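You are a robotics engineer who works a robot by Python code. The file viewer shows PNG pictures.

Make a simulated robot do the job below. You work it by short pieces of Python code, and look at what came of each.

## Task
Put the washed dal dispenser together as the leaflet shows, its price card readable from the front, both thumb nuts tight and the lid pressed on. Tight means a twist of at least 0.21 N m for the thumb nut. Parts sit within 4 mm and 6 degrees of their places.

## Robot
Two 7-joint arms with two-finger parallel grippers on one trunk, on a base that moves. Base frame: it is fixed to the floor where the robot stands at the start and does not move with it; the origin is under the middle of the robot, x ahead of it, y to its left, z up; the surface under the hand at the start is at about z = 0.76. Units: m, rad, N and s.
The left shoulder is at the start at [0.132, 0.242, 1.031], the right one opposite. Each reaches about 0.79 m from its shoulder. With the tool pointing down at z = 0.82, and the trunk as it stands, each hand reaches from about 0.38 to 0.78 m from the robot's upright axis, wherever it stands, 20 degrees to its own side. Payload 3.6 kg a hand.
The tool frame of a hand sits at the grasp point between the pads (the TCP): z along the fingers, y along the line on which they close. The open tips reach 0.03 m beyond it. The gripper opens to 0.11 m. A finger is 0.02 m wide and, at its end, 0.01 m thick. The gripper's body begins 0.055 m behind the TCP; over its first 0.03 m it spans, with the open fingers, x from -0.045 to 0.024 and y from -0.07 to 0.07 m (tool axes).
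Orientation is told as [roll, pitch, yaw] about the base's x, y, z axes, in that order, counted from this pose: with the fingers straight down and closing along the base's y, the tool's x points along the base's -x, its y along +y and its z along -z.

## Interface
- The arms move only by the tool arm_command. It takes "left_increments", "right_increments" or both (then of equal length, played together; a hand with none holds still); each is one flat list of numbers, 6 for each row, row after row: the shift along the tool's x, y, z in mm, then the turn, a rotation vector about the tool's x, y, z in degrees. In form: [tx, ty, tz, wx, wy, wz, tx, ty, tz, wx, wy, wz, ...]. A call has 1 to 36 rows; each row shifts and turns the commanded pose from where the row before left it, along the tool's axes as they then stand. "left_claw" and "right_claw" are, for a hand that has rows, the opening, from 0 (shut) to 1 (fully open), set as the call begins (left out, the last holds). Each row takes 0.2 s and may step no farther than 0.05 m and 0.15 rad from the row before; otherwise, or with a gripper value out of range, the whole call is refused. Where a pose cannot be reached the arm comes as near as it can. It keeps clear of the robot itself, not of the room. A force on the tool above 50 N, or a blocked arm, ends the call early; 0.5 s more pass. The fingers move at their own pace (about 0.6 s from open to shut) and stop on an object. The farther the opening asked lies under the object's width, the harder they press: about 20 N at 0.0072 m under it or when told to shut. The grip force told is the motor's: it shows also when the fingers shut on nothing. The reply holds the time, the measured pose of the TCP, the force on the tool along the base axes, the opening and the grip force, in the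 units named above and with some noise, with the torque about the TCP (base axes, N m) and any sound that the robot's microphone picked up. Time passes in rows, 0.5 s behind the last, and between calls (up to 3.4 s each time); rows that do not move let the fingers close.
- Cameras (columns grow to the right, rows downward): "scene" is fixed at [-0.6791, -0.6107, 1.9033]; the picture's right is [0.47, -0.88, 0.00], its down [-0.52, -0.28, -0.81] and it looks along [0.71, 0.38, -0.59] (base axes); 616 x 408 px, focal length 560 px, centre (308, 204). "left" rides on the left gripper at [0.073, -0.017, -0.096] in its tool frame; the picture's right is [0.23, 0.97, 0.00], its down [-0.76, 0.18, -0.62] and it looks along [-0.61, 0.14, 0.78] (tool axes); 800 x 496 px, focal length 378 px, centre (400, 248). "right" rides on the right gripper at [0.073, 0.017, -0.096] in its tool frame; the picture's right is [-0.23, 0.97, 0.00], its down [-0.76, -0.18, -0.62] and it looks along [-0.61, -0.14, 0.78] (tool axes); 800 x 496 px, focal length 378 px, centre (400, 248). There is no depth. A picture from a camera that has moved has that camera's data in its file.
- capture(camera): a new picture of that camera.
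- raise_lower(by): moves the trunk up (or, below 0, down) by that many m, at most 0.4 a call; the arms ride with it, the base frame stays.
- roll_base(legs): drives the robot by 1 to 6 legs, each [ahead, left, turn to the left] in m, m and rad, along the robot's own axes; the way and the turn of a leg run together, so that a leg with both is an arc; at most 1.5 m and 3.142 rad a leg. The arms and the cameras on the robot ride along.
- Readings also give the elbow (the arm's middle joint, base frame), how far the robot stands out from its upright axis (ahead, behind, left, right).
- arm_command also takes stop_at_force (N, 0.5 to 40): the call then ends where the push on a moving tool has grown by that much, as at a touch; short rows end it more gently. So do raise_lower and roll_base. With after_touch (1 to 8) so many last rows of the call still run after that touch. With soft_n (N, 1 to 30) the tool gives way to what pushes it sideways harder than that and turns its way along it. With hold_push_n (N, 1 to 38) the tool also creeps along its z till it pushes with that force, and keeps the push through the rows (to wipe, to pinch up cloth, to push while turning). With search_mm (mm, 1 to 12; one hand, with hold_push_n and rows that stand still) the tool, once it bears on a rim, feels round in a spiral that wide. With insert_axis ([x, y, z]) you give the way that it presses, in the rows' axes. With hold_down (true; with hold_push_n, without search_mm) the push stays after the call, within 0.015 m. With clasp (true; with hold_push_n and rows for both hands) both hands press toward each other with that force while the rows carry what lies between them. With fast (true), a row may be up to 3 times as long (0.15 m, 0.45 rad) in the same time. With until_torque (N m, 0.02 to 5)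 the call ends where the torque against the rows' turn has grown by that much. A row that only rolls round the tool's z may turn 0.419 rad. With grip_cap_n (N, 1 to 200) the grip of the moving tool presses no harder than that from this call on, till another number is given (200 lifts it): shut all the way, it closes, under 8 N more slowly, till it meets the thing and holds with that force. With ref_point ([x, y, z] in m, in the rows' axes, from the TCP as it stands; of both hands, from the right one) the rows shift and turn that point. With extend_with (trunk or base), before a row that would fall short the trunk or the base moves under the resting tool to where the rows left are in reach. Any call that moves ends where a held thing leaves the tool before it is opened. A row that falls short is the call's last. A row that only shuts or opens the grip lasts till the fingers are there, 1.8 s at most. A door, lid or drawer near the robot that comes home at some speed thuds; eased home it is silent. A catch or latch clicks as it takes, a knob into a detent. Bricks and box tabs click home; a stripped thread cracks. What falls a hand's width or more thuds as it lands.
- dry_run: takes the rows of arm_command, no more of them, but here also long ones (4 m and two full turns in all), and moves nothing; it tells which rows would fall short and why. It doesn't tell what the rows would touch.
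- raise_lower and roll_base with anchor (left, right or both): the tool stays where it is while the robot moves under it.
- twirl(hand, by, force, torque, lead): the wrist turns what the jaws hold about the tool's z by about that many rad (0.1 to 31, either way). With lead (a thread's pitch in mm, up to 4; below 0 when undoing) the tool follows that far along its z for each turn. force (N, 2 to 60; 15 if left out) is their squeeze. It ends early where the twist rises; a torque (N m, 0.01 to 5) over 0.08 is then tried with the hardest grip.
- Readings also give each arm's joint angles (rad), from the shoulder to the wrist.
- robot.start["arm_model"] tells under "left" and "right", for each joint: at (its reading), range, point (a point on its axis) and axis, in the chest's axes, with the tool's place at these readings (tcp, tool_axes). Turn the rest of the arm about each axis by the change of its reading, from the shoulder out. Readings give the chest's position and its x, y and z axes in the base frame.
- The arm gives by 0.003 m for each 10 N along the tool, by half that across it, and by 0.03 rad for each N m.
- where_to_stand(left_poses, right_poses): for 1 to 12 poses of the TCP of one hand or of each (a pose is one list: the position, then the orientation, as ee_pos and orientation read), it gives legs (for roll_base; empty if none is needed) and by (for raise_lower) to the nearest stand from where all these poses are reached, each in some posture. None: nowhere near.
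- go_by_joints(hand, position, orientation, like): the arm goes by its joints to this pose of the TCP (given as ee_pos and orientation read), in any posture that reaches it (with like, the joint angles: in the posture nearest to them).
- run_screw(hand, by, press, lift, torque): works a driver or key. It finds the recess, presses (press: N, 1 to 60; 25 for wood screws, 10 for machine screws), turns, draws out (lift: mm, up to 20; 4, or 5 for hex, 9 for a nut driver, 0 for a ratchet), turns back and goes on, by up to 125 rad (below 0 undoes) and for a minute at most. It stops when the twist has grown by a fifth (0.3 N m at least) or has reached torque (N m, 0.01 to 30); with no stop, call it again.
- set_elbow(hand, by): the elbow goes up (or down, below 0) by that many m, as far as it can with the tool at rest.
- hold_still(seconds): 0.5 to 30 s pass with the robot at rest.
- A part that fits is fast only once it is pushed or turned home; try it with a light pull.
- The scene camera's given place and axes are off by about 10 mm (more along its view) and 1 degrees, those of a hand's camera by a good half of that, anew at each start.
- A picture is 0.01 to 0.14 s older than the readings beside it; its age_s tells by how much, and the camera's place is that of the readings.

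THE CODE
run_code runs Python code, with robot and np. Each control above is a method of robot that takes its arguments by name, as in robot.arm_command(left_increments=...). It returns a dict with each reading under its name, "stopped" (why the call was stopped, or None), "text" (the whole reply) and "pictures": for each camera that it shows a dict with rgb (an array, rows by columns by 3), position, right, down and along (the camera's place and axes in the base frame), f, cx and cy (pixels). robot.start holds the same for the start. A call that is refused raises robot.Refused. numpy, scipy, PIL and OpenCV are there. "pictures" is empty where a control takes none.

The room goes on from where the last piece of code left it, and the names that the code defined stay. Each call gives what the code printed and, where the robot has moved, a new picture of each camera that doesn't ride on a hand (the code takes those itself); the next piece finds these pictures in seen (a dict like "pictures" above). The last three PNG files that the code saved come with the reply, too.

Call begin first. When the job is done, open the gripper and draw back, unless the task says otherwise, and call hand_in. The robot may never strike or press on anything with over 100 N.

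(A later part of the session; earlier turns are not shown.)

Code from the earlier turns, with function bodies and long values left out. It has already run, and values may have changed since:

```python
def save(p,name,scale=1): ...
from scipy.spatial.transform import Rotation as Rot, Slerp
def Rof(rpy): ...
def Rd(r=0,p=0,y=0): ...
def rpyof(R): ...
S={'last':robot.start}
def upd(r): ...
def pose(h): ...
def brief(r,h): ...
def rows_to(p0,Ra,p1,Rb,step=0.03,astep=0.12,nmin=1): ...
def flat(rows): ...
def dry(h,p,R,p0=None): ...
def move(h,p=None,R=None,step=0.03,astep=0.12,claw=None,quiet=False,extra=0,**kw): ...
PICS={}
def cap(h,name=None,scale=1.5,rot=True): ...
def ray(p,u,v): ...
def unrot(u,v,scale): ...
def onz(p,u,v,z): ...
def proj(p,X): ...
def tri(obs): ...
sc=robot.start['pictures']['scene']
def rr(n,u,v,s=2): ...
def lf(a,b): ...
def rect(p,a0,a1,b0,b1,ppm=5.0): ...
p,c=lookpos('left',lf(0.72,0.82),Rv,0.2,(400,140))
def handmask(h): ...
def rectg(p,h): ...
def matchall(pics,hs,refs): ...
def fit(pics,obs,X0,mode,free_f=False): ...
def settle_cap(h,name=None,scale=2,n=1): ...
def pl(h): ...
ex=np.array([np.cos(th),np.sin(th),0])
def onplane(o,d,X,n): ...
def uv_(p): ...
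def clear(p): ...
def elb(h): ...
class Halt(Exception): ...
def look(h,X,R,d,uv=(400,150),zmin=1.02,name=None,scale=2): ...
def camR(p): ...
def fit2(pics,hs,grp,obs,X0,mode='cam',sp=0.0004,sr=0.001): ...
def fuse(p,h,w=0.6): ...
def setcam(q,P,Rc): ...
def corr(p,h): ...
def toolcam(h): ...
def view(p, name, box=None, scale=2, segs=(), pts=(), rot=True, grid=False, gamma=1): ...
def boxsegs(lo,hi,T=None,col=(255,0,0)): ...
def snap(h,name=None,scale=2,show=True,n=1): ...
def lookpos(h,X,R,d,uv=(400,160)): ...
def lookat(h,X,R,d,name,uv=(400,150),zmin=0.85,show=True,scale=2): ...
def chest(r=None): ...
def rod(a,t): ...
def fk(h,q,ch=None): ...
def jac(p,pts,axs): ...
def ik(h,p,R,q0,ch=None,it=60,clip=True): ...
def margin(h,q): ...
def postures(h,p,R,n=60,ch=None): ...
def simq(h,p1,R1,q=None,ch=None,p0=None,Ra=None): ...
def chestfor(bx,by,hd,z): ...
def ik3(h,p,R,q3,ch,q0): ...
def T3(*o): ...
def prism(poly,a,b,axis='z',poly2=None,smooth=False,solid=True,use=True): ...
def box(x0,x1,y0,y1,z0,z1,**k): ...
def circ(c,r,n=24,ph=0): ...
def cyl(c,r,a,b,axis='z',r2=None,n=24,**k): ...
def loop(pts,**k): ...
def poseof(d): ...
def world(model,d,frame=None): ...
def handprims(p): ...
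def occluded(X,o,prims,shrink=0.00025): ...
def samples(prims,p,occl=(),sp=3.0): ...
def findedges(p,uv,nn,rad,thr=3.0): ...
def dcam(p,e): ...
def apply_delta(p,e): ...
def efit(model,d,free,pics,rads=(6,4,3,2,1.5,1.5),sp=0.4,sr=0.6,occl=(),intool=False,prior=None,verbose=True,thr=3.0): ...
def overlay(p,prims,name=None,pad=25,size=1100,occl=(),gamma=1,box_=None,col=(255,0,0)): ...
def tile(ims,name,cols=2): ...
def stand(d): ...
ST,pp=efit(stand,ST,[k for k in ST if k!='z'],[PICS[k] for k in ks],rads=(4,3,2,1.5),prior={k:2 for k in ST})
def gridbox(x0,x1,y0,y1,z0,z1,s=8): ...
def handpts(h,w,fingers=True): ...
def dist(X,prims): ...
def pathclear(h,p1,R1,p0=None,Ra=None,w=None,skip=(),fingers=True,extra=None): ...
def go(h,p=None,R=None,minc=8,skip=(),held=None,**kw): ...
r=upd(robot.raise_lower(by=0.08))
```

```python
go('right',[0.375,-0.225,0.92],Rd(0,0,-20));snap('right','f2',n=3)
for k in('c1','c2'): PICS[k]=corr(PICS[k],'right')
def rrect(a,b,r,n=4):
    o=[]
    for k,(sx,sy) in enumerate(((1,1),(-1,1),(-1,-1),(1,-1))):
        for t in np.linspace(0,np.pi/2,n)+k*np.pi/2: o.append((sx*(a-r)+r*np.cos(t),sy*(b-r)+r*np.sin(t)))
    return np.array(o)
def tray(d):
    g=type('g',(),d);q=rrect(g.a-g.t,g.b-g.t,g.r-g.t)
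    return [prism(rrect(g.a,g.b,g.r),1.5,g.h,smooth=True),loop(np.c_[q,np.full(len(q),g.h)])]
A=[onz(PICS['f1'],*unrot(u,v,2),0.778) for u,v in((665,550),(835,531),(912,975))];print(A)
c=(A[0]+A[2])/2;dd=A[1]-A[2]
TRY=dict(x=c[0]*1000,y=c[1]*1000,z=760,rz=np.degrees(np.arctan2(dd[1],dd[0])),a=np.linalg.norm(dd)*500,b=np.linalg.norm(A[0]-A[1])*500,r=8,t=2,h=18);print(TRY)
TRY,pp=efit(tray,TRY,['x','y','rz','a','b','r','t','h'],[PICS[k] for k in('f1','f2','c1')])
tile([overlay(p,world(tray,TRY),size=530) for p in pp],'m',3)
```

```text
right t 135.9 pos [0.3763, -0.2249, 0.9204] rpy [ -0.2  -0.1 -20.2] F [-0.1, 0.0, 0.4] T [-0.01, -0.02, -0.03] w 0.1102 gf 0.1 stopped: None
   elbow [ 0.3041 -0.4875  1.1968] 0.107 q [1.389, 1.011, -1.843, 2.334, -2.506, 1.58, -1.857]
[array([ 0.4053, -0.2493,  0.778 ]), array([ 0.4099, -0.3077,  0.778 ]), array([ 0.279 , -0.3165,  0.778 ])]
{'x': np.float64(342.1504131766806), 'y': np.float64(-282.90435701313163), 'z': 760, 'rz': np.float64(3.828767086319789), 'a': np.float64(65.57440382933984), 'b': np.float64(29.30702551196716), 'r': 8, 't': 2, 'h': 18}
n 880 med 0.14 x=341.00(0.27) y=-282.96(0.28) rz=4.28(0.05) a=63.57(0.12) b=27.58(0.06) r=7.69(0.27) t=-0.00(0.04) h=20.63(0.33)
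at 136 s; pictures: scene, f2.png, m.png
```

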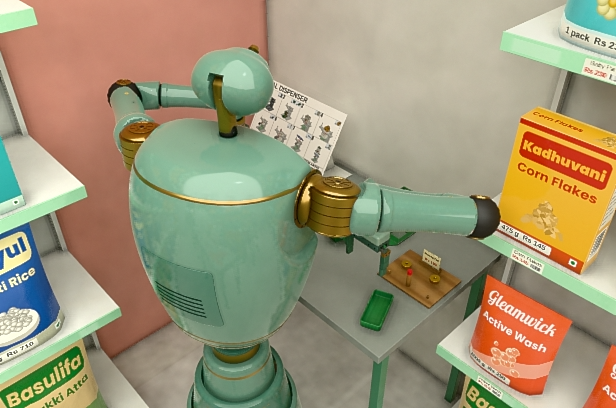

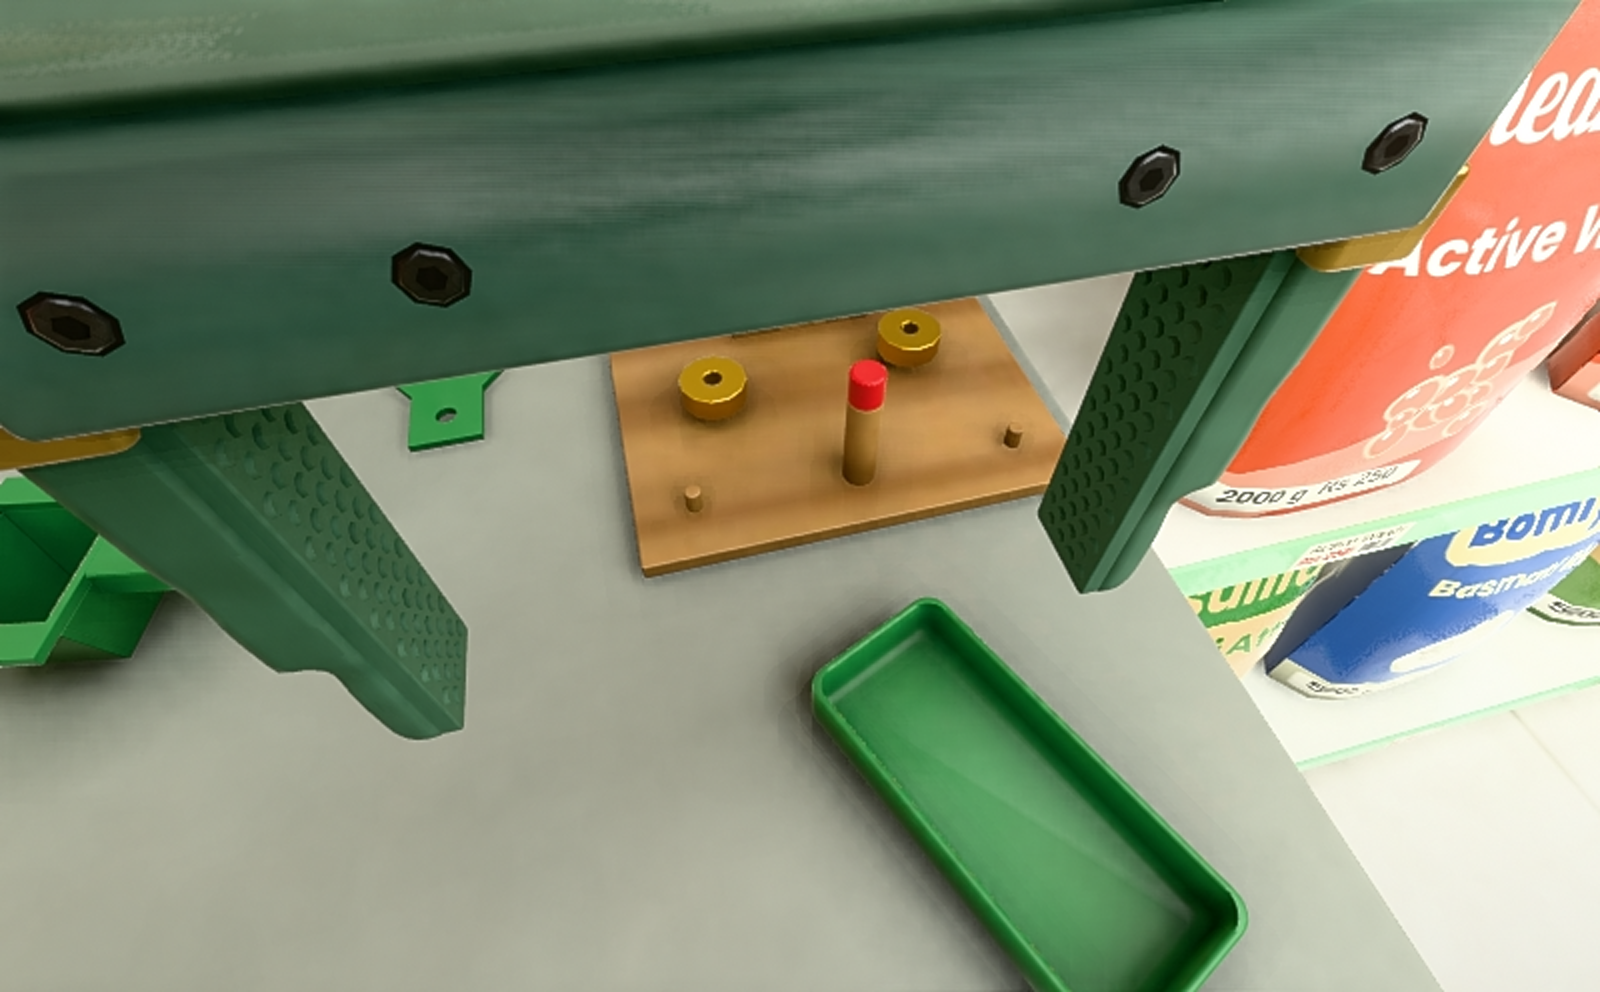

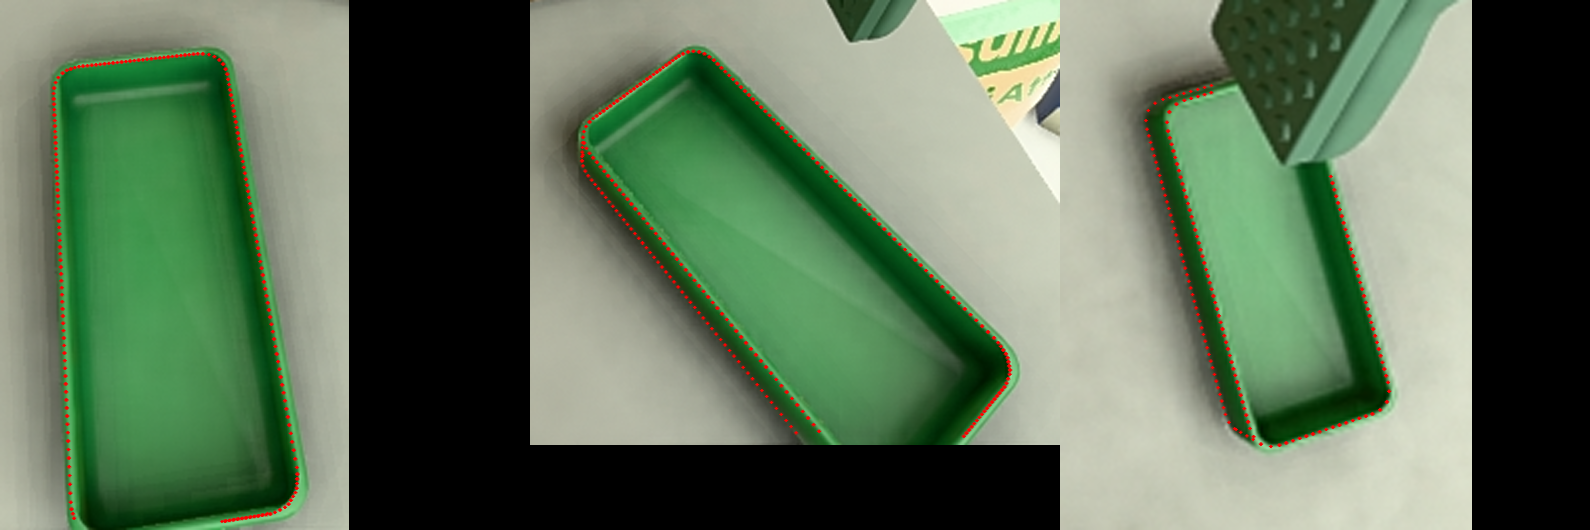

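```python
TRY.update(a=65.5,b=29.5,t=2,r=9.5)
def rawpose(h):
    r=S['last']; return np.array(r[h+'_ee_pos']),Rof(r[h+'_orientation'])
FZ={}
def pose(h):
    f=FZ.get(h)
    if f is not None and f[0] is S['last']: return f[1][0].copy(),f[1][1].copy()
    return rawpose(h)
def snap(h,name=None,scale=2,show=True,n=1,wait=0.5):
    if wait: upd(robot.hold_still(seconds=wait))
    p=dict(robot.capture(camera=h)['pictures'][h]);p['tool']=rawpose(h)
    if n>1:
        a=[p['rgb'].astype(np.float32)]+[robot.capture(camera=h)['pictures'][h]['rgb'].astype(np.float32) for i in range(n-1)]
        p['rgb']=np.mean(a,0).round().astype(np.uint8)
    q=corr(p,h);q['w']=S['last'][h+'_grip_width'];FZ[h]=(S['last'],q['tool'])
    if name:
        PICS[name]=q
        if show: view(q,name,scale=scale)
    return q
def extras(r):
    for l in r['text'].split('\n'):
        if not any(l.startswith(k) for k in('time_s','left_','right_','trunk travel','robot x','stands out','chest','stops so far','left joints allow','right joints allow')): print('   |',l)
def rel(h,d=(0,0,0),rv=(0,0,0),step=0.01,astep=0.05,claw=None,still=0,quiet=False,**kw):
    # shift d (m) and turn rv (deg), both in base axes
    a,b=pose(h);rows=rows_to(a,b,a+np.array(d,float),Rot.from_rotvec(np.radians(rv)).as_matrix()@b,step,astep)+[np.zeros(6)]*still
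    assert len(rows)<=36
    args={h+'_increments':flat(rows)}
    if claw is not None: args[h+'_claw']=claw
    r=upd(robot.arm_command(**args,**kw))
    if not quiet: brief(r,h);extras(r)
    return r
def grip(h,w,**kw): return rel(h,claw=float(w)/0.11,still=2,**kw)
def fine(h,p,R,tol=0.0006,n=2):
    for i in range(n):
        snap(h);a,b=pose(h);d=np.array(p)-a;rv=np.degrees(Rot.from_matrix(R@b.T).as_rotvec())
        if np.linalg.norm(d)<tol and np.linalg.norm(rv)<0.25: break
        assert np.linalg.norm(d)<0.012
        rel(h,d,rv,quiet=True)
    print('fine',(d*1000).round(1),rv.round(2))
def force(h,s=0.6):
    r=upd(robot.hold_still(seconds=s));return np.array(r[h+'_mean force'])
Rg=Rd(0,0,TRY['rz']);pg=np.array([TRY['x'],TRY['y'],795])/1000
print(dry('right',pg,Rg))
go('right',pg+[0,0,0.06],Rg,claw=0.085/0.11);fine('right',pg+[0,0,0.06],Rg)
rel('right',(0,0,-0.06),stop_at_force=5)
grip('right',0.0)
snap('right','x1',scale=1.3)
```

```text
every row is in reach
right t 139.7 pos [0.3423, -0.2829, 0.8542] rpy [0.1 0.3 4.8] F [-0.8, 0.4, -0.1] T [-0.01, 0.01, -0.02] w 0.0849 gf 0.2 stopped: None
   elbow [ 0.2556 -0.5174  1.188 ] 0.143 q [1.297, 1.164, -2.023, 2.274, -2.613, 1.307, -2.286]
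fine [-1.4 -0.  -0.1] [-0.34  0.21 -0.  ]
right t 144.2 pos [0.3403, -0.2815, 0.8123] rpy [-0.6  0.1  3.8] F [0.8, -0.3, 1.8] T [-0.07, -0.02, 0.0] w 0.085 gf 0.4 stopped: stopped in row 6 (right hand): the force on the tool changed by as much as was asked; the commanded pose now lies on the row's line, as far along as the tool got
   | stopped in row 6 (right hand): the force on the tool changed by as much as was asked; the commanded pose now lies on the row's line, as far along as the tool got
right t 145.3 pos [0.3402, -0.2818, 0.8128] rpy [-0.5  0.1  3.8] F [0.1, -0.7, 1.1] T [0.0, 0.0, 0.0] w 0.0001 gf 15.7 stopped: None
at 146 s; pictures: scene, x1.png
```

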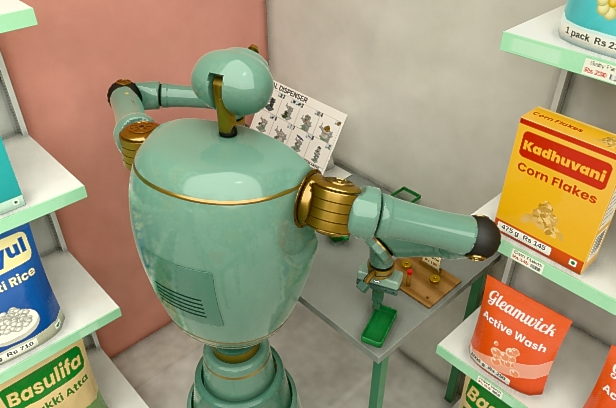

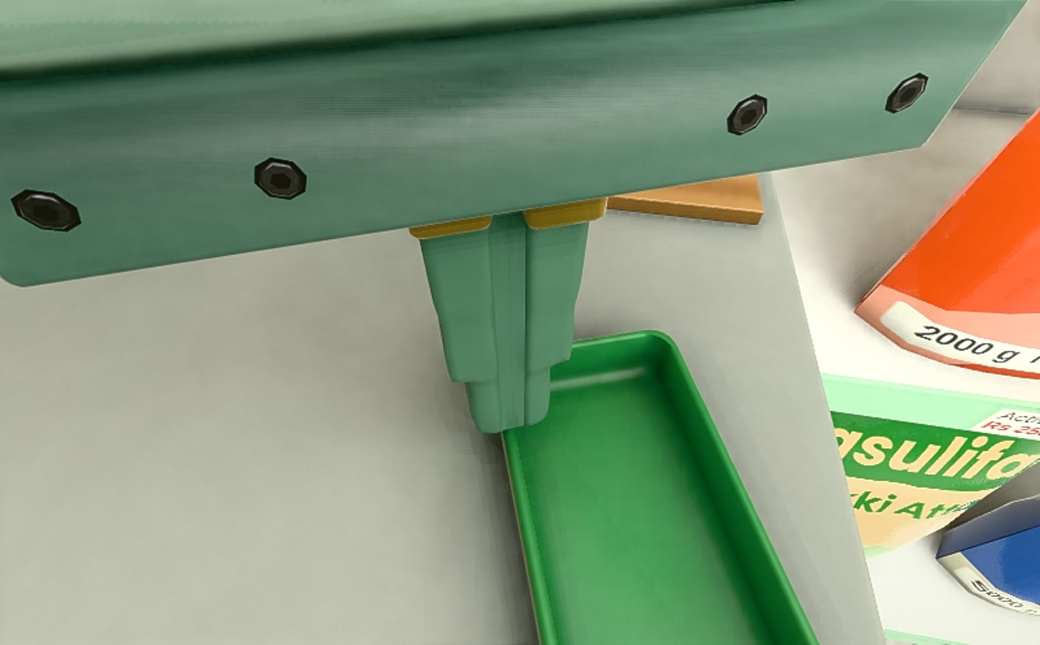

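```python
q=PICS['x1']
a=overlay(q,world(tray,TRY),size=800,box_=(200,100,700,496))
rel('right',(0,0,0.06))
grip('right',0.11)
q2=snap('right','x2',show=False)
b=overlay(q2,world(tray,TRY),size=800,box_=(200,100,700,496))
tile([a,b],'m')
tile([view(sc,None,(320,230,480,380),5,rot=False),view(robot.capture(camera='scene')['pictures']['scene'],None,(320,230,480,380),5,rot=False)],'m2')
```

```text
right t 147.6 pos [0.3404, -0.2817, 0.8719] rpy [-0.5  0.1  3.8] F [0.0, -0.3, 0.1] T [0.0, 0.0, -0.02] w 0.0001 gf 15.8 stopped: None
right t 149.0 pos [0.34, -0.2811, 0.8722] rpy [-0.2 -0.2  3.8] F [-0.5, -0.1, -0.1] T [-0.01, -0.01, -0.01] w 0.11 gf 0.1 stopped: None
at 150 s; pictures: scene, m.png, m2.png
```

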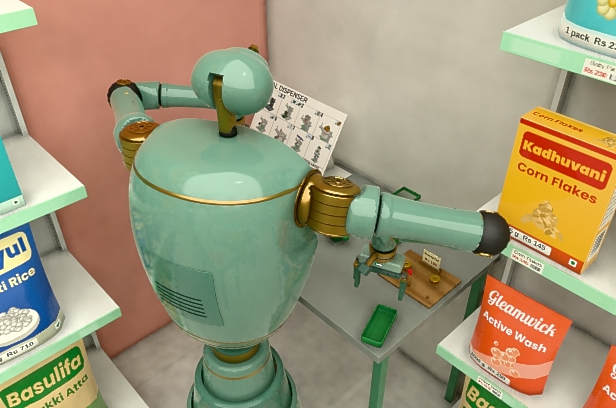

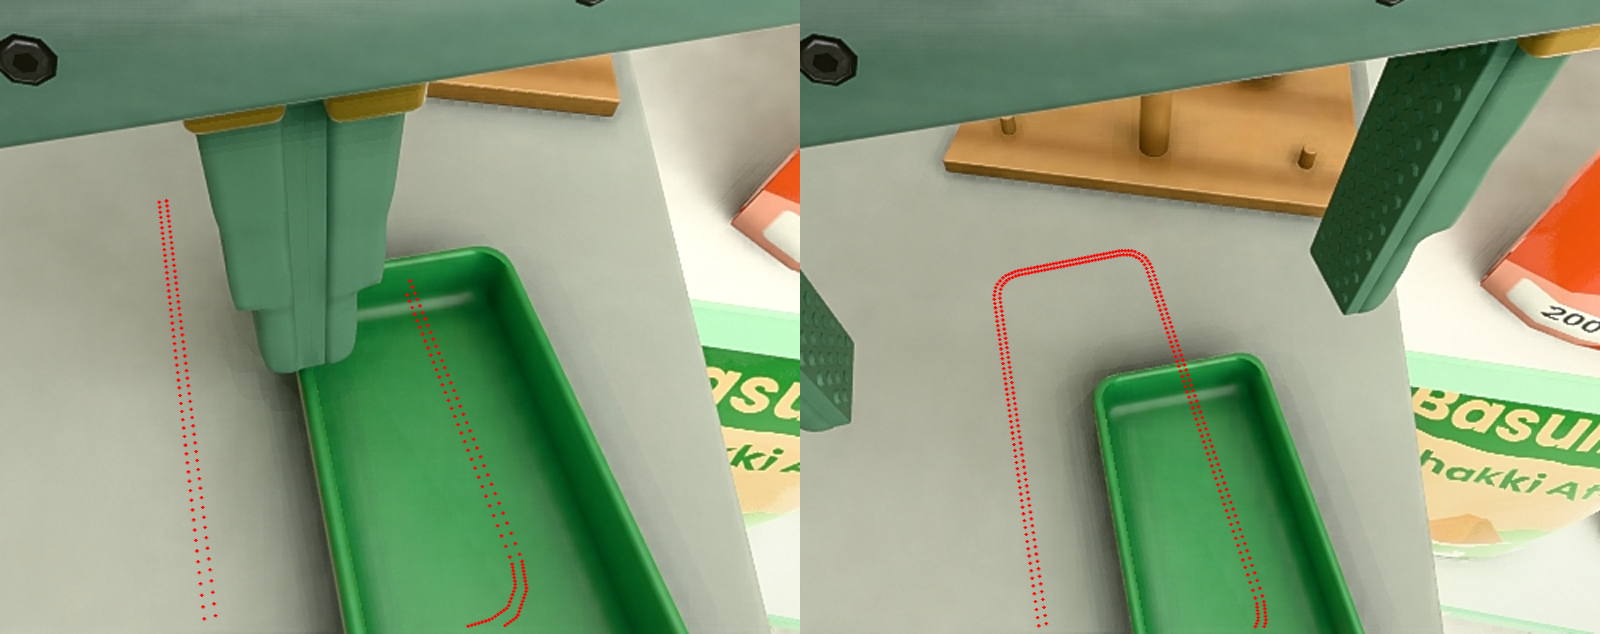

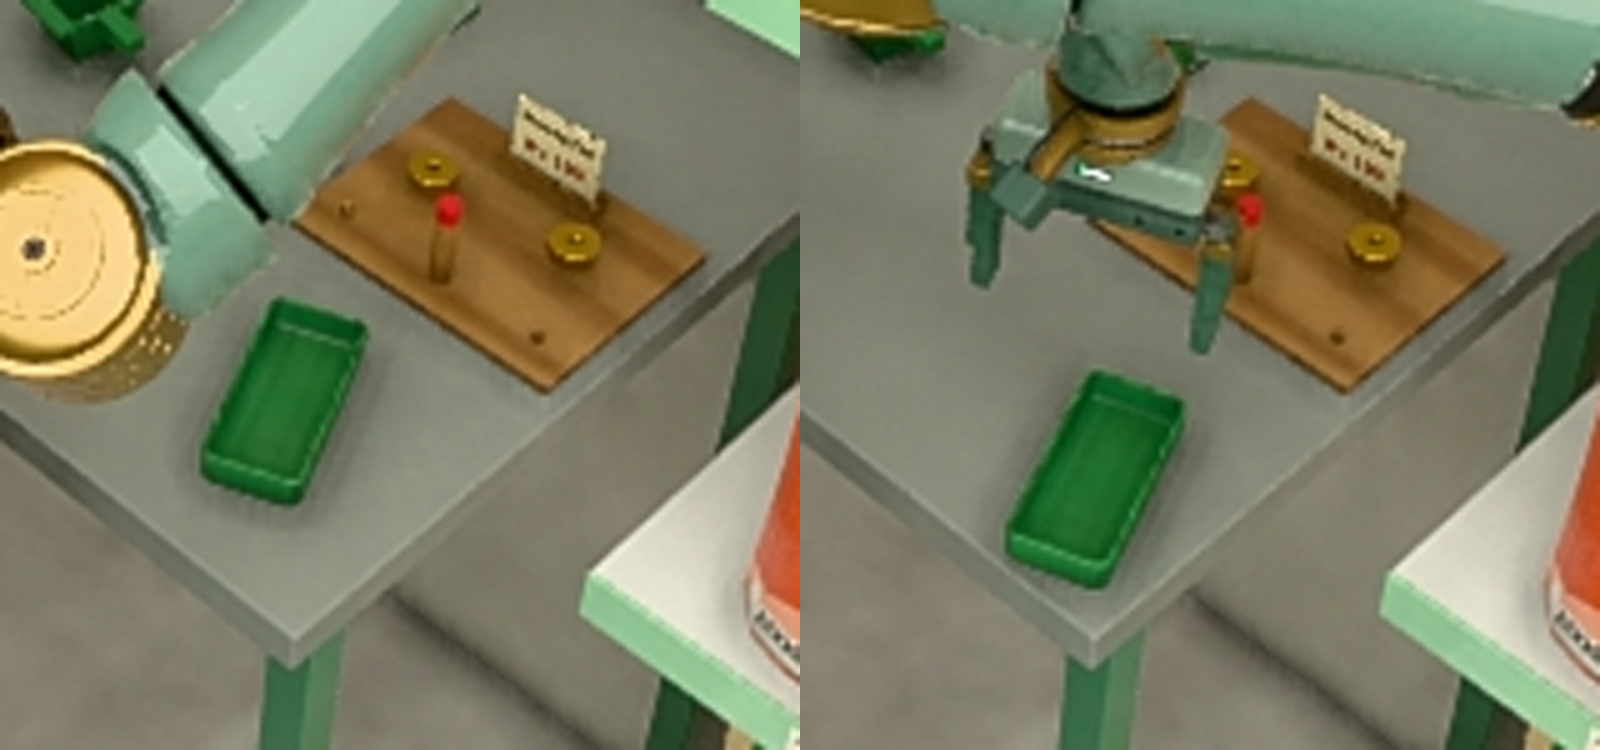

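```python
q2=PICS['x2']
A=[onz(q2,*unrot(200+(u-800)/1.6,100+v/1.6,1),0.7805) for u,v in((1092,378),(1265,348),(1113,630))];print(A)
dd=A[0]-A[2];yw=np.arctan2(dd[1],dd[0]);c=(A[0]+A[1])/2-0.0655*np.array([np.cos(yw),np.sin(yw),0])
TRY.update(x=c[0]*1000,y=c[1]*1000,rz=np.degrees(yw))
TRY,pp=efit(tray,TRY,['x','y','rz'],[PICS['x1'],q2],rads=(4,2,1.5,1))
def mat(d,p): t,R=poseof(d);return t+R@np.array(p,float)/1000
Rg=Rd(0,0,TRY['rz']);pg=mat(TRY,(20,0,35));print(pg,dry('right',pg,Rg))
go('right',pg+[0,0,0.035],Rg,claw=0.09/0.11);fine('right',pg+[0,0,0.035],Rg)
q=snap('right','x3',show=False)
tile([overlay(q2,world(tray,TRY),size=700),overlay(q,world(tray,TRY),size=700)],'m')
```

```text
[array([ 0.3577, -0.2801,  0.7805]), array([ 0.3589, -0.3399,  0.7805]), array([ 0.2873, -0.276 ,  0.7805])]
n 293 med 0.5 x=292.76(0.33) y=-307.69(0.30) rz=-1.81(0.15)
[ 0.3128 -0.3083  0.795 ] every row is in reach
right t 151.1 pos [0.3131, -0.3067, 0.8313] rpy [-0.2  0.3 -1.7] F [0.6, 0.5, -0.6] T [0.01, -0.02, 0.0] w 0.0899 gf 0.1 stopped: None
   elbow [ 0.2316 -0.5294  1.186 ] 0.162 q [1.213, 1.236, -2.063, 2.264, -2.7, 1.218, -2.152]
fine [-0.9 -1.1  1. ] [ 0.07  0.13 -0.19]
at 154 s; pictures: scene, m.png
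```

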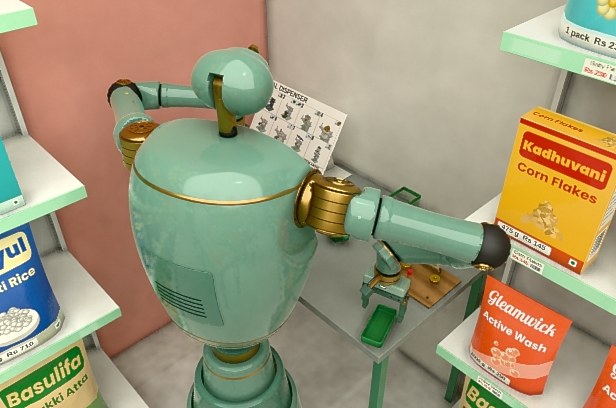

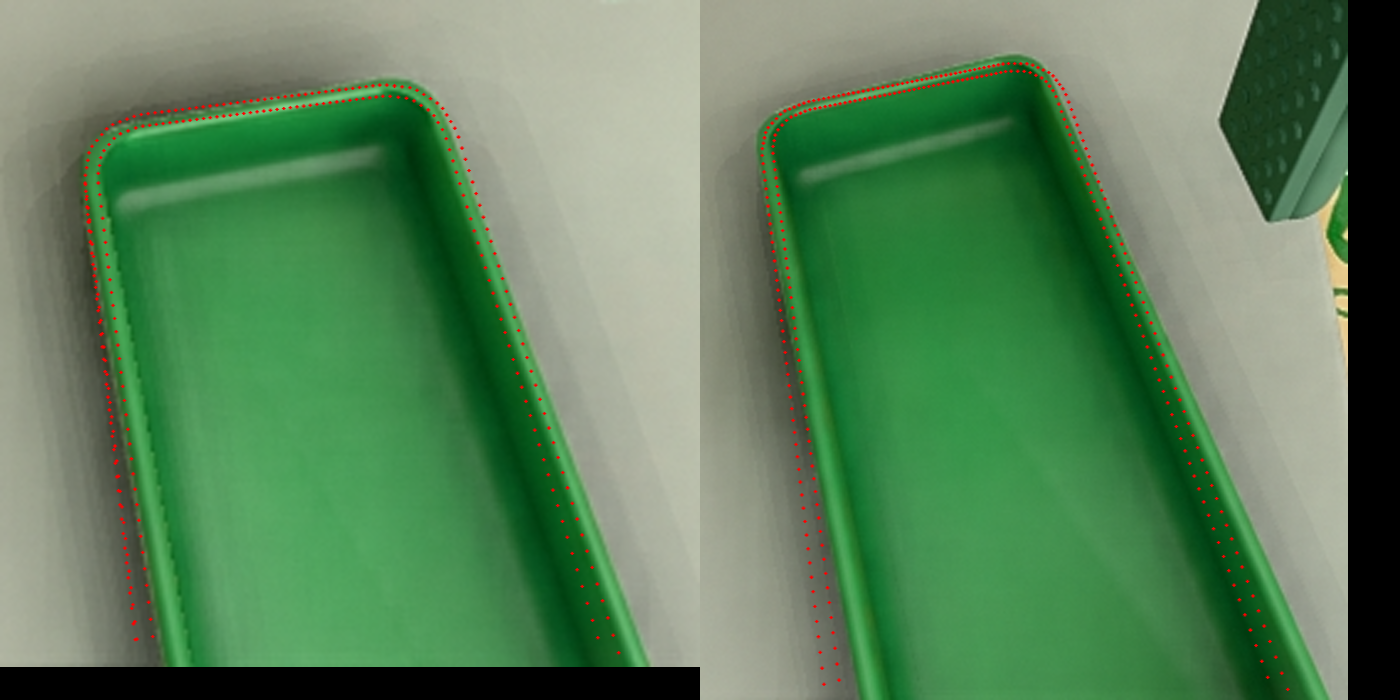

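```python
def score(model,d,pics,intool=False,occl=()):
    tot=[]
    for p in pics:
        pr=world(model,d,p['tool'] if intool else None);I,J,Tt=samples(pr,p,occl)
        if len(I)==0: continue
        V=np.vstack([q['V'] for q in pr]);X=V[I]*(1-Tt)+V[J]*Tt;uv=proj(p,X);tn=proj(p,V[J])-proj(p,V[I]);tn/=np.linalg.norm(tn,axis=1,keepdims=True)+1e-12
        r,ok,g=findedges(p,uv,np.c_[-tn[:,1],tn[:,0]],1.5);tot.append(ok*np.minimum(g,20)/20*np.exp(-(r/0.8)**2))
    return float(np.concatenate(tot).mean())
def mfit(model,d,free,pics,sig,n=10,rads=(4,2.5,1.5,1),**kw):
    rng=np.random.default_rng(1);best=None
    for i in range(n):
        d1=dict(d)
        for k,s in sig.items(): d1[k]=d[k]+(rng.normal()*s if i else 0)
        try: d1,pp=efit(model,d1,free,pics,rads=rads,verbose=False,**kw)
        except Exception as e: continue
        s=score(model,d1,pp,kw.get('intool',False),kw.get('occl',()))
        if best is None or s>best[0]: best=(s,d1,pp)
    print('score %.2f'%best[0],' '.join('%s=%.2f'%(k,best[1][k]) for k in free))
    return best[1],best[2]
TRY['rz']=2;TRY['y']-=2
TRY,pp=mfit(tray,TRY,['x','y','rz'],[PICS[k] for k in('x1','x2','x3')],dict(x=1.5,y=1.5,rz=1.5))
TRY,pp=efit(tray,TRY,['x','y','rz','b','t','h','r'],[PICS[k] for k in('x1','x2','x3')],rads=(1.5,1))
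overlay(pp[2],world(tray,TRY),'m',size=600)
Rg=Rd(0,0,TRY['rz']);pg=mat(TRY,(20,0,35))
go('right',pg+[0,0,0.035],Rg,quiet=True);fine('right',pg+[0,0,0.035],Rg,n=1)
r=rel('right',(0,0,-0.035),stop_at_force=4)
assert not r['stopped']
r=grip('right',0.05)
snap('right','x1',scale=1)
```

```text
score 0.55 x=292.23 y=-310.18 rz=1.71
n 594 med 0.2 x=292.94(0.81) y=-310.26(0.32) rz=1.76(0.05) b=29.28(0.24) t=2.03(0.05) h=19.77(1.23) r=7.36(0.36)
fine [0.1 1.1 0.5] [-0.12 -0.01 -0.23]
right t 156.9 pos [0.3125, -0.3076, 0.7969] rpy [-0.3 -0.1  2.1] F [0.3, 0.0, -0.4] T [0.01, 0.0, -0.01] w 0.0899 gf 0.1 stopped: None
right t 158.3 pos [0.3125, -0.308, 0.7966] rpy [-0.3 -0.1  2.1] F [-0.5, -0.3, 0.5] T [0.0, 0.02, -0.02] w 0.0573 gf 20.0 stopped: None
at 159 s; pictures: scene, m.png, x1.png
```

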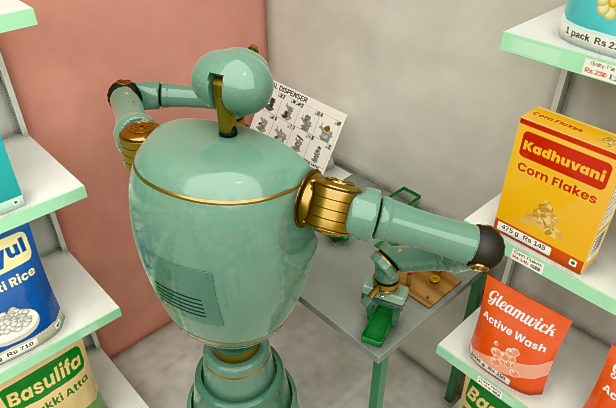

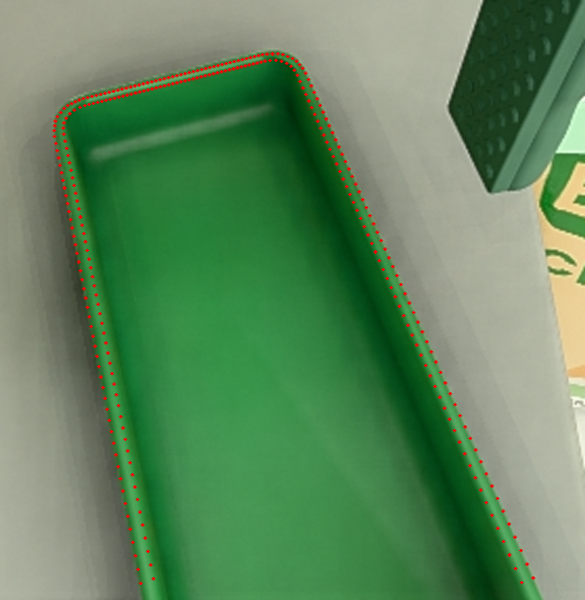

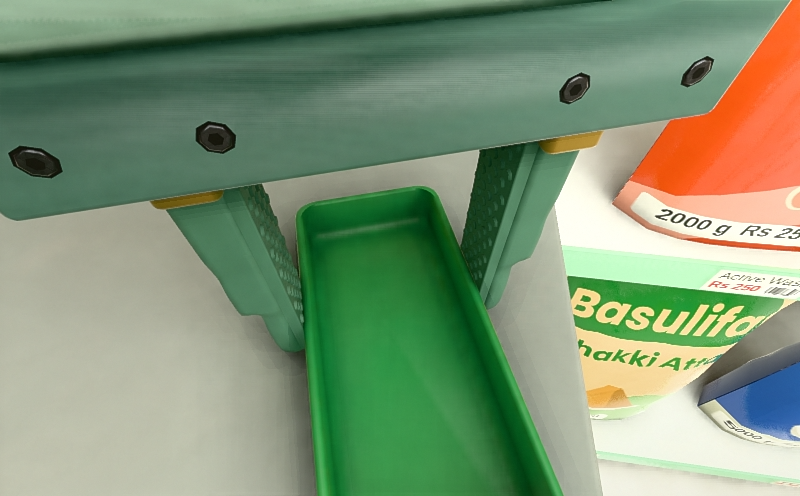

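```python
zg=pose('right')[0][2]
go('right',pose('right')[0]+[0,0,0.06],minc=0)
go('right',[0.40,-0.10,zg+0.06],Rd(0,0,-5))
go('right',[0.505,0.032,zg+0.06],Rd(0,0,-10))
snap('right','g1',scale=1.5,n=3)
for p_ in([0.425,0.046,0.80],):
    print(dry('left',p_,Rd(0,-30,-10)))
```

```text
right t 160.3 pos [0.3122, -0.3098, 0.8563] rpy [-0.3 -0.2  2. ] F [0.7, 0.1, -0.3] T [-0.01, 0.03, 0.02] w 0.0573 gf 19.6 stopped: None
   elbow [ 0.2146 -0.5371  1.197 ] 0.176 q [1.262, 1.299, -2.047, 2.342, -2.683, 1.278, -2.265]
Traceback (most recent call last):
  File "code41", line 4, in <module>
    go('right',[0.40,-0.10,zg+0.06],Rd(0,0,-5))
    ~~^^^^^^^^^^^^^^^^^^^^^^^^^^^^^^^^^^^^^^^^^
  File "code30", line 38, in go
    return go0(h,p,R,**kw)
  File "code26", line 15, in go
    if cmin<0.075 and cmin<c00-0.003: raise Halt('predicted elbow clearance %.3f'%cmin)
                                      ^^^^^^^^^^^^^^^^^^^^^^^^^^^^^^^^^^^^^^^^^^^^^^^^^
Halt: predicted elbow clearance 0.074
at 160 s; pictures: scene
```

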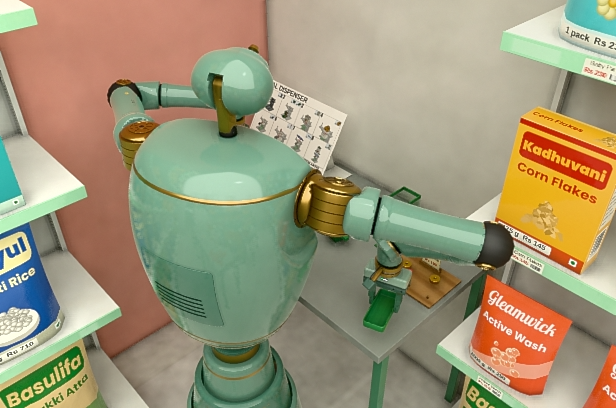

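```python
X,e=tri([rr('f2',1365,545),rr('f1',1450,762)]);print('label',uv_(X),e,proj(sc,X)*2.5)
X,e=tri([rr('f2',1365,545),rr('f1',1450,762),ray(sc,1222/2.5,968/2.5)]);print('label',uv_(X),e)
uS=uv_(X)[0]
for n,(u,v) in dict(c0=(1090,862),c1=(1155,553),c2=(1252,80)).items(): print(n,uv_(onplane(*ray(sc,u/2.5,v/2.5),ex*uS,ex)))
zS=onplane(*ray(sc,1155/2.5,553/2.5),ex*uS,ex)[2];print('box',uv_(onz(sc,1235/2.5,565/2.5,zS)),uv_(onz(sc,1452/2.5,685/2.5,zS)))
for o in simq('right',np.array([0.40,-0.10,zg+0.06]),Rd(0,0,-5)): print(uv_(o[2]),round(o[3],3))
```

```text
label [ 0.4993 -0.4214  0.6909] [0.00011970771156544838, 0.00011970771156538371] [1181.9904  919.215 ]
label [ 0.5212 -0.468   0.6383] [0.005965730099065686, 0.006234027012211704, 0.00291473895466844]
c0 [ 0.5212 -0.2949  0.6527]
c1 [ 0.5212 -0.2961  1.094 ]
c2 [ 0.5212 -0.2954  1.5418]
box [ 0.5595 -0.3574  1.094 ] [ 0.5492 -0.5683  1.094 ]
[ 0.3939 -0.4256  1.1907] 0.156
[ 0.4093 -0.4091  1.1827] 0.141
[ 0.4233 -0.3915  1.175 ] 0.127
[ 0.4358 -0.373   1.1679] 0.114
[ 0.4467 -0.3539  1.1612] 0.103
[ 0.456  -0.3343  1.1551] 0.094
[ 0.4637 -0.3146  1.1495] 0.088
[ 0.47   -0.2947  1.1445] 0.083
[ 0.4748 -0.2748  1.1399] 0.076
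[ 0.4783 -0.255   1.1359] 0.074
[ 0.4805 -0.2353  1.1324] 0.079
at 160 s; pictures: none, as the robot has not moved
```

```python
BOX=[(np.array([-2,0.445,1.04]),np.array([-0.04,0.9,1.097])),(np.array([-2,0.47,1.04]),np.array([-0.18,0.9,1.6])),(np.array([-2,0.445,1.49]),np.array([-0.04,0.9,1.55])),
     (np.array([0.515,-2,1.04]),np.array([1,-0.29,1.097])),(np.array([0.545,-2,1.04]),np.array([1,-0.35,1.6])),(np.array([0.515,-2,1.49]),np.array([1,-0.29,1.55])),
     (np.array([-2,0.84,0]),np.array([2,2,3])),(np.array([0.87,-2,0]),np.array([2,2,3]))]
def trypath(h,wps):
    q=np.array(S['last'][h+'_joint angles'])
    for p,R_ in wps:
        o=simq(h,np.array(p,float),R_,q);q=o[-1][0]
        print(np.round(p,3),'ok',all(k[1] for k in o),'min clear %.3f'%min(k[3] for k in o),'margin %.2f'%min(margin(h,k[0]) for k in o),'elbow',o[-1][2].round(3),q.round(2))
trypath('right',[([0.35,-0.27,0.95],Rd(0,0,0)),([0.37,-0.15,1.0],Rd(0,0,0)),([0.40,-0.05,1.0],Rd(0,0,-10)),([0.505,0.032,0.95],Rd(0,0,-10)),([0.505,0.032,0.80],Rd(0,0,-10))])
```

```text
[ 0.35 -0.27  0.95] ok True min clear 0.140 margin 0.05 elbow [ 0.25  -0.529  1.223] [ 1.5   1.23 -1.9   2.47 -2.46  1.57 -2.31]
[ 0.37 -0.15  1.  ] ok True min clear 0.072 margin 0.04 elbow [ 0.369 -0.437  1.225] [ 1.57  0.76 -1.73  2.41 -2.34  1.77 -2.03]
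[ 0.4  -0.05  1.  ] ok True min clear 0.090 margin 0.15 elbow [ 0.42  -0.338  1.21 ] [ 1.52  0.4  -1.66  2.13 -2.33  1.84 -1.81]
[0.505 0.032 0.95 ] ok True min clear 0.159 margin 0.47 elbow [ 0.43  -0.244  1.187] [ 1.46  0.09 -1.68  1.47 -2.29  1.71 -2.08]
[0.505 0.032 0.8  ] ok True min clear 0.212 margin 0.39 elbow [ 0.396 -0.212  1.101] [ 1.17 -0.01 -1.76  1.12 -2.38  1.44 -2.13]
at 160 s; pictures: none, as the robot has not moved
```

```python
r=upd(robot.roll_base(legs=[[-0.06,0.0,0.0]],anchor='right'));brief(r,'right');extras(r);print(r['robot x, y, heading'],elb('left'),elb('right'))
trypath('right',[([0.35,-0.22,0.90],Rd(0,0,0)),([0.42,-0.05,0.90],Rd(0,0,-10)),([0.505,0.032,0.87],Rd(0,0,-10)),([0.505,0.032,0.80],Rd(0,0,-10))])
```

```text
right t 162.0 pos [0.3117, -0.3097, 0.8562] rpy [-0.3 -0.1  1.9] F [0.7, -0.2, -0.4] T [-0.01, -0.02, 0.01] w 0.0573 gf 19.3 stopped: None
[0.0091, -0.0003, -0.004] (array([0.2594, 0.4869, 1.242 ]), np.float64(0.19574760148181286)) (array([ 0.1927, -0.5227,  1.1989]), np.float64(0.19512439890444144))
[ 0.35 -0.22  0.9 ] ok True min clear 0.144 margin 0.32 elbow [ 0.264 -0.475  1.197] [ 1.44  0.92 -1.91  2.17 -2.42  1.46 -2.22]
[ 0.42 -0.05  0.9 ] ok True min clear 0.116 margin 0.38 elbow [ 0.353 -0.321  1.168] [ 1.39  0.34 -1.77  1.71 -2.34  1.58 -2.01]
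[0.505 0.032 0.87 ] ok True min clear 0.156 margin 0.35 elbow [ 0.354 -0.198  1.149] [ 1.33 -0.05 -1.73  0.99 -2.22  1.52 -2.31]
[0.505 0.032 0.8  ] ok True min clear 0.256 margin 0.24 elbow [ 0.329 -0.164  1.111] [ 1.19 -0.16 -1.74  0.7  -2.22  1.38 -2.41]
at 162 s; pictures: scene
```

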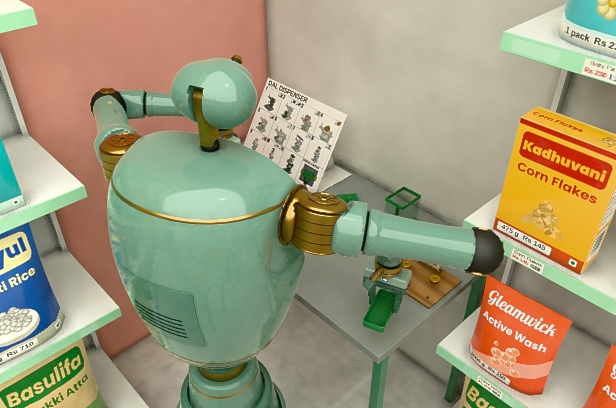

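```python
go('right',[0.35,-0.22,0.89],Rd(0,0,0),quiet=True)
go('right',[0.42,-0.05,0.89],Rd(0,0,-10))
r=upd(robot.roll_base(legs=[[0.06,0.0,0.0]],anchor='right'));brief(r,'right');extras(r);print(r['robot x, y, heading'],elb('left'),elb('right'))
go('right',[0.50,0.03,0.86],Rd(0,0,-10))
snap('right','g1',scale=1.5,n=3)
print(dry('left',[0.42,0.044,0.80],Rd(0,-30,-10)))
```

```text
right t 169.5 pos [0.4198, -0.0494, 0.8901] rpy [-0.1  0.3 -9.8] F [0.9, -0.1, 0.0] T [0.02, 0.01, 0.0] w 0.0573 gf 19.9 stopped: None
   elbow [ 0.3511 -0.3192  1.1646] 0.144 q [1.384, 0.335, -1.785, 1.696, -2.339, 1.562, -2.004]
right t 171.4 pos [0.4175, -0.0497, 0.8908] rpy [-0.2 -0.1 -9.9] F [0.6, -0.1, -0.3] T [-0.01, 0.01, -0.03] w 0.0573 gf 19.6 stopped: None
[0.0687, -0.0017, -0.005] (array([0.3187, 0.4842, 1.2417]), np.float64(0.23770774063580163)) (array([ 0.4052, -0.3293,  1.1545]), np.float64(0.12366357357841896))
right t 173.8 pos [0.5009, 0.0311, 0.8607] rpy [-0.1 -0.1 -9.9] F [-0.9, -0.8, -0.5] T [-0.02, 0.04, -0.01] w 0.0573 gf 20.1 stopped: None
   elbow [ 0.4138 -0.2272  1.1403] 0.216 q [1.314, 0.044, -1.777, 1.316, -2.313, 1.524, -2.066]
every row is in reach
at 174 s; pictures: scene, g1.png
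```

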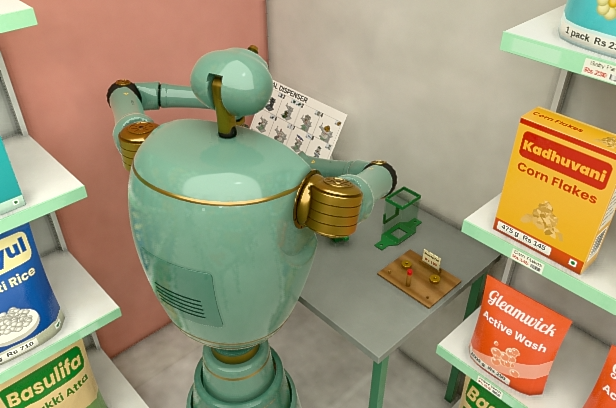

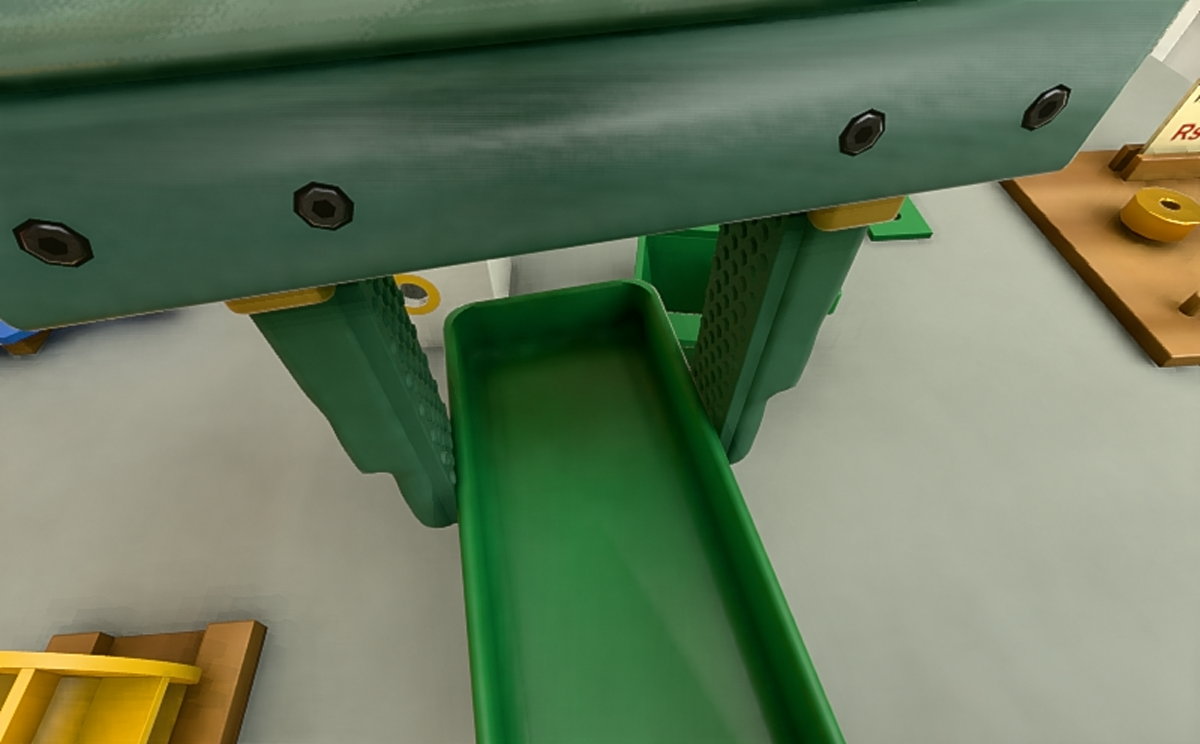

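```python
print([onz(PICS['c2'],*unrot(u,v,1.5),0.795).round(3) for u,v in((467,548),(503,463),(561,476),(530,565),(586,522))])
go('right',[0.48,0.035,zg+0.012],Rd(0,0,-10),minc=0)
r=rel('right',(0,0,-0.018),step=0.003,stop_at_force=3)
grip('right',0.085)
rel('right',(0,0,0.08),step=0.02)
grip('right',0.11)
lookat('right',[0.585,-0.05,0.79],Rd(0,-10,0),0.21,'h1',uv=(420,130))
lookat('right',[0.585,-0.05,0.79],Rd(0,10,-55),0.21,'h2',uv=(420,130))
```

```text
[array([ 0.56 , -0.007,  0.795]), array([ 0.626, -0.043,  0.795]), array([ 0.603, -0.087,  0.795]), array([ 0.536, -0.051,  0.795]), array([ 0.559, -0.099,  0.795])]
right t 175.3 pos [0.4785, 0.0363, 0.8089] rpy [  0.3   0.3 -10.3] F [-0.2, 0.3, 0.0] T [0.02, -0.01, 0.0] w 0.0573 gf 19.5 stopped: None
   elbow [ 0.3946 -0.2209  1.1074] 0.218 q [1.192, 0.021, -1.794, 1.258, -2.384, 1.449, -2.023]
right t 177.0 pos [0.4795, 0.0355, 0.7974] rpy [  0.3   0.3 -10.3] F [0.0, -0.8, 0.1] T [0.0, 0.0, 0.0] w 0.0573 gf 19.5 stopped: stopped in row 6 (right hand): the force on the tool changed by as much as was asked; the commanded pose now lies on the row's line, as far along as the tool got
   | stopped in row 6 (right hand): the force on the tool changed by as much as was asked; the commanded pose now lies on the row's line, as far along as the tool got
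right t 177.9 pos [0.4798, 0.0357, 0.7969] rpy [  0.3   0.3 -10.3] F [0.7, -0.6, 0.1] T [0.01, 0.02, 0.03] w 0.0851 gf 0.0 stopped: None
right t 179.1 pos [0.4789, 0.0339, 0.8755] rpy [  0.4   0.2 -10.2] F [-0.1, 0.3, 0.4] T [-0.01, -0.01, 0.0] w 0.0851 gf 0.0 stopped: None
right t 180.1 pos [0.4799, 0.0335, 0.8767] rpy [  0.3   0.2 -10.4] F [0.0, 0.5, -0.3] T [0.04, -0.02, 0.02] w 0.1099 gf 0.0 stopped: None
right t 181.9 pos [0.5601, -0.0539, 0.8896] rpy [ 0.  -9.9  0.2] F [-0.2, 0.2, 0.2] T [-0.02, -0.03, -0.01] w 0.1099 gf 0.0 stopped: None
   elbow [ 0.4161 -0.3069  1.1741] 0.154 q [1.419, 0.286, -1.806, 1.487, -2.377, 1.428, -2.234]
right t 187.4 pos [0.5888, -0.061, 0.8916] rpy [ -0.2  10.1 -55.1] F [-0.2, -0.4, 0.8] T [-0.02, 0.0, 0.02] w 0.1099 gf 0.0 stopped: None
   elbow [ 0.4141 -0.2904  1.1468] 0.157 q [1.316, 0.246, -1.567, 1.124, -2.131, 1.56, -1.777]
at 188 s; pictures: scene, h1.png, h2.png
```

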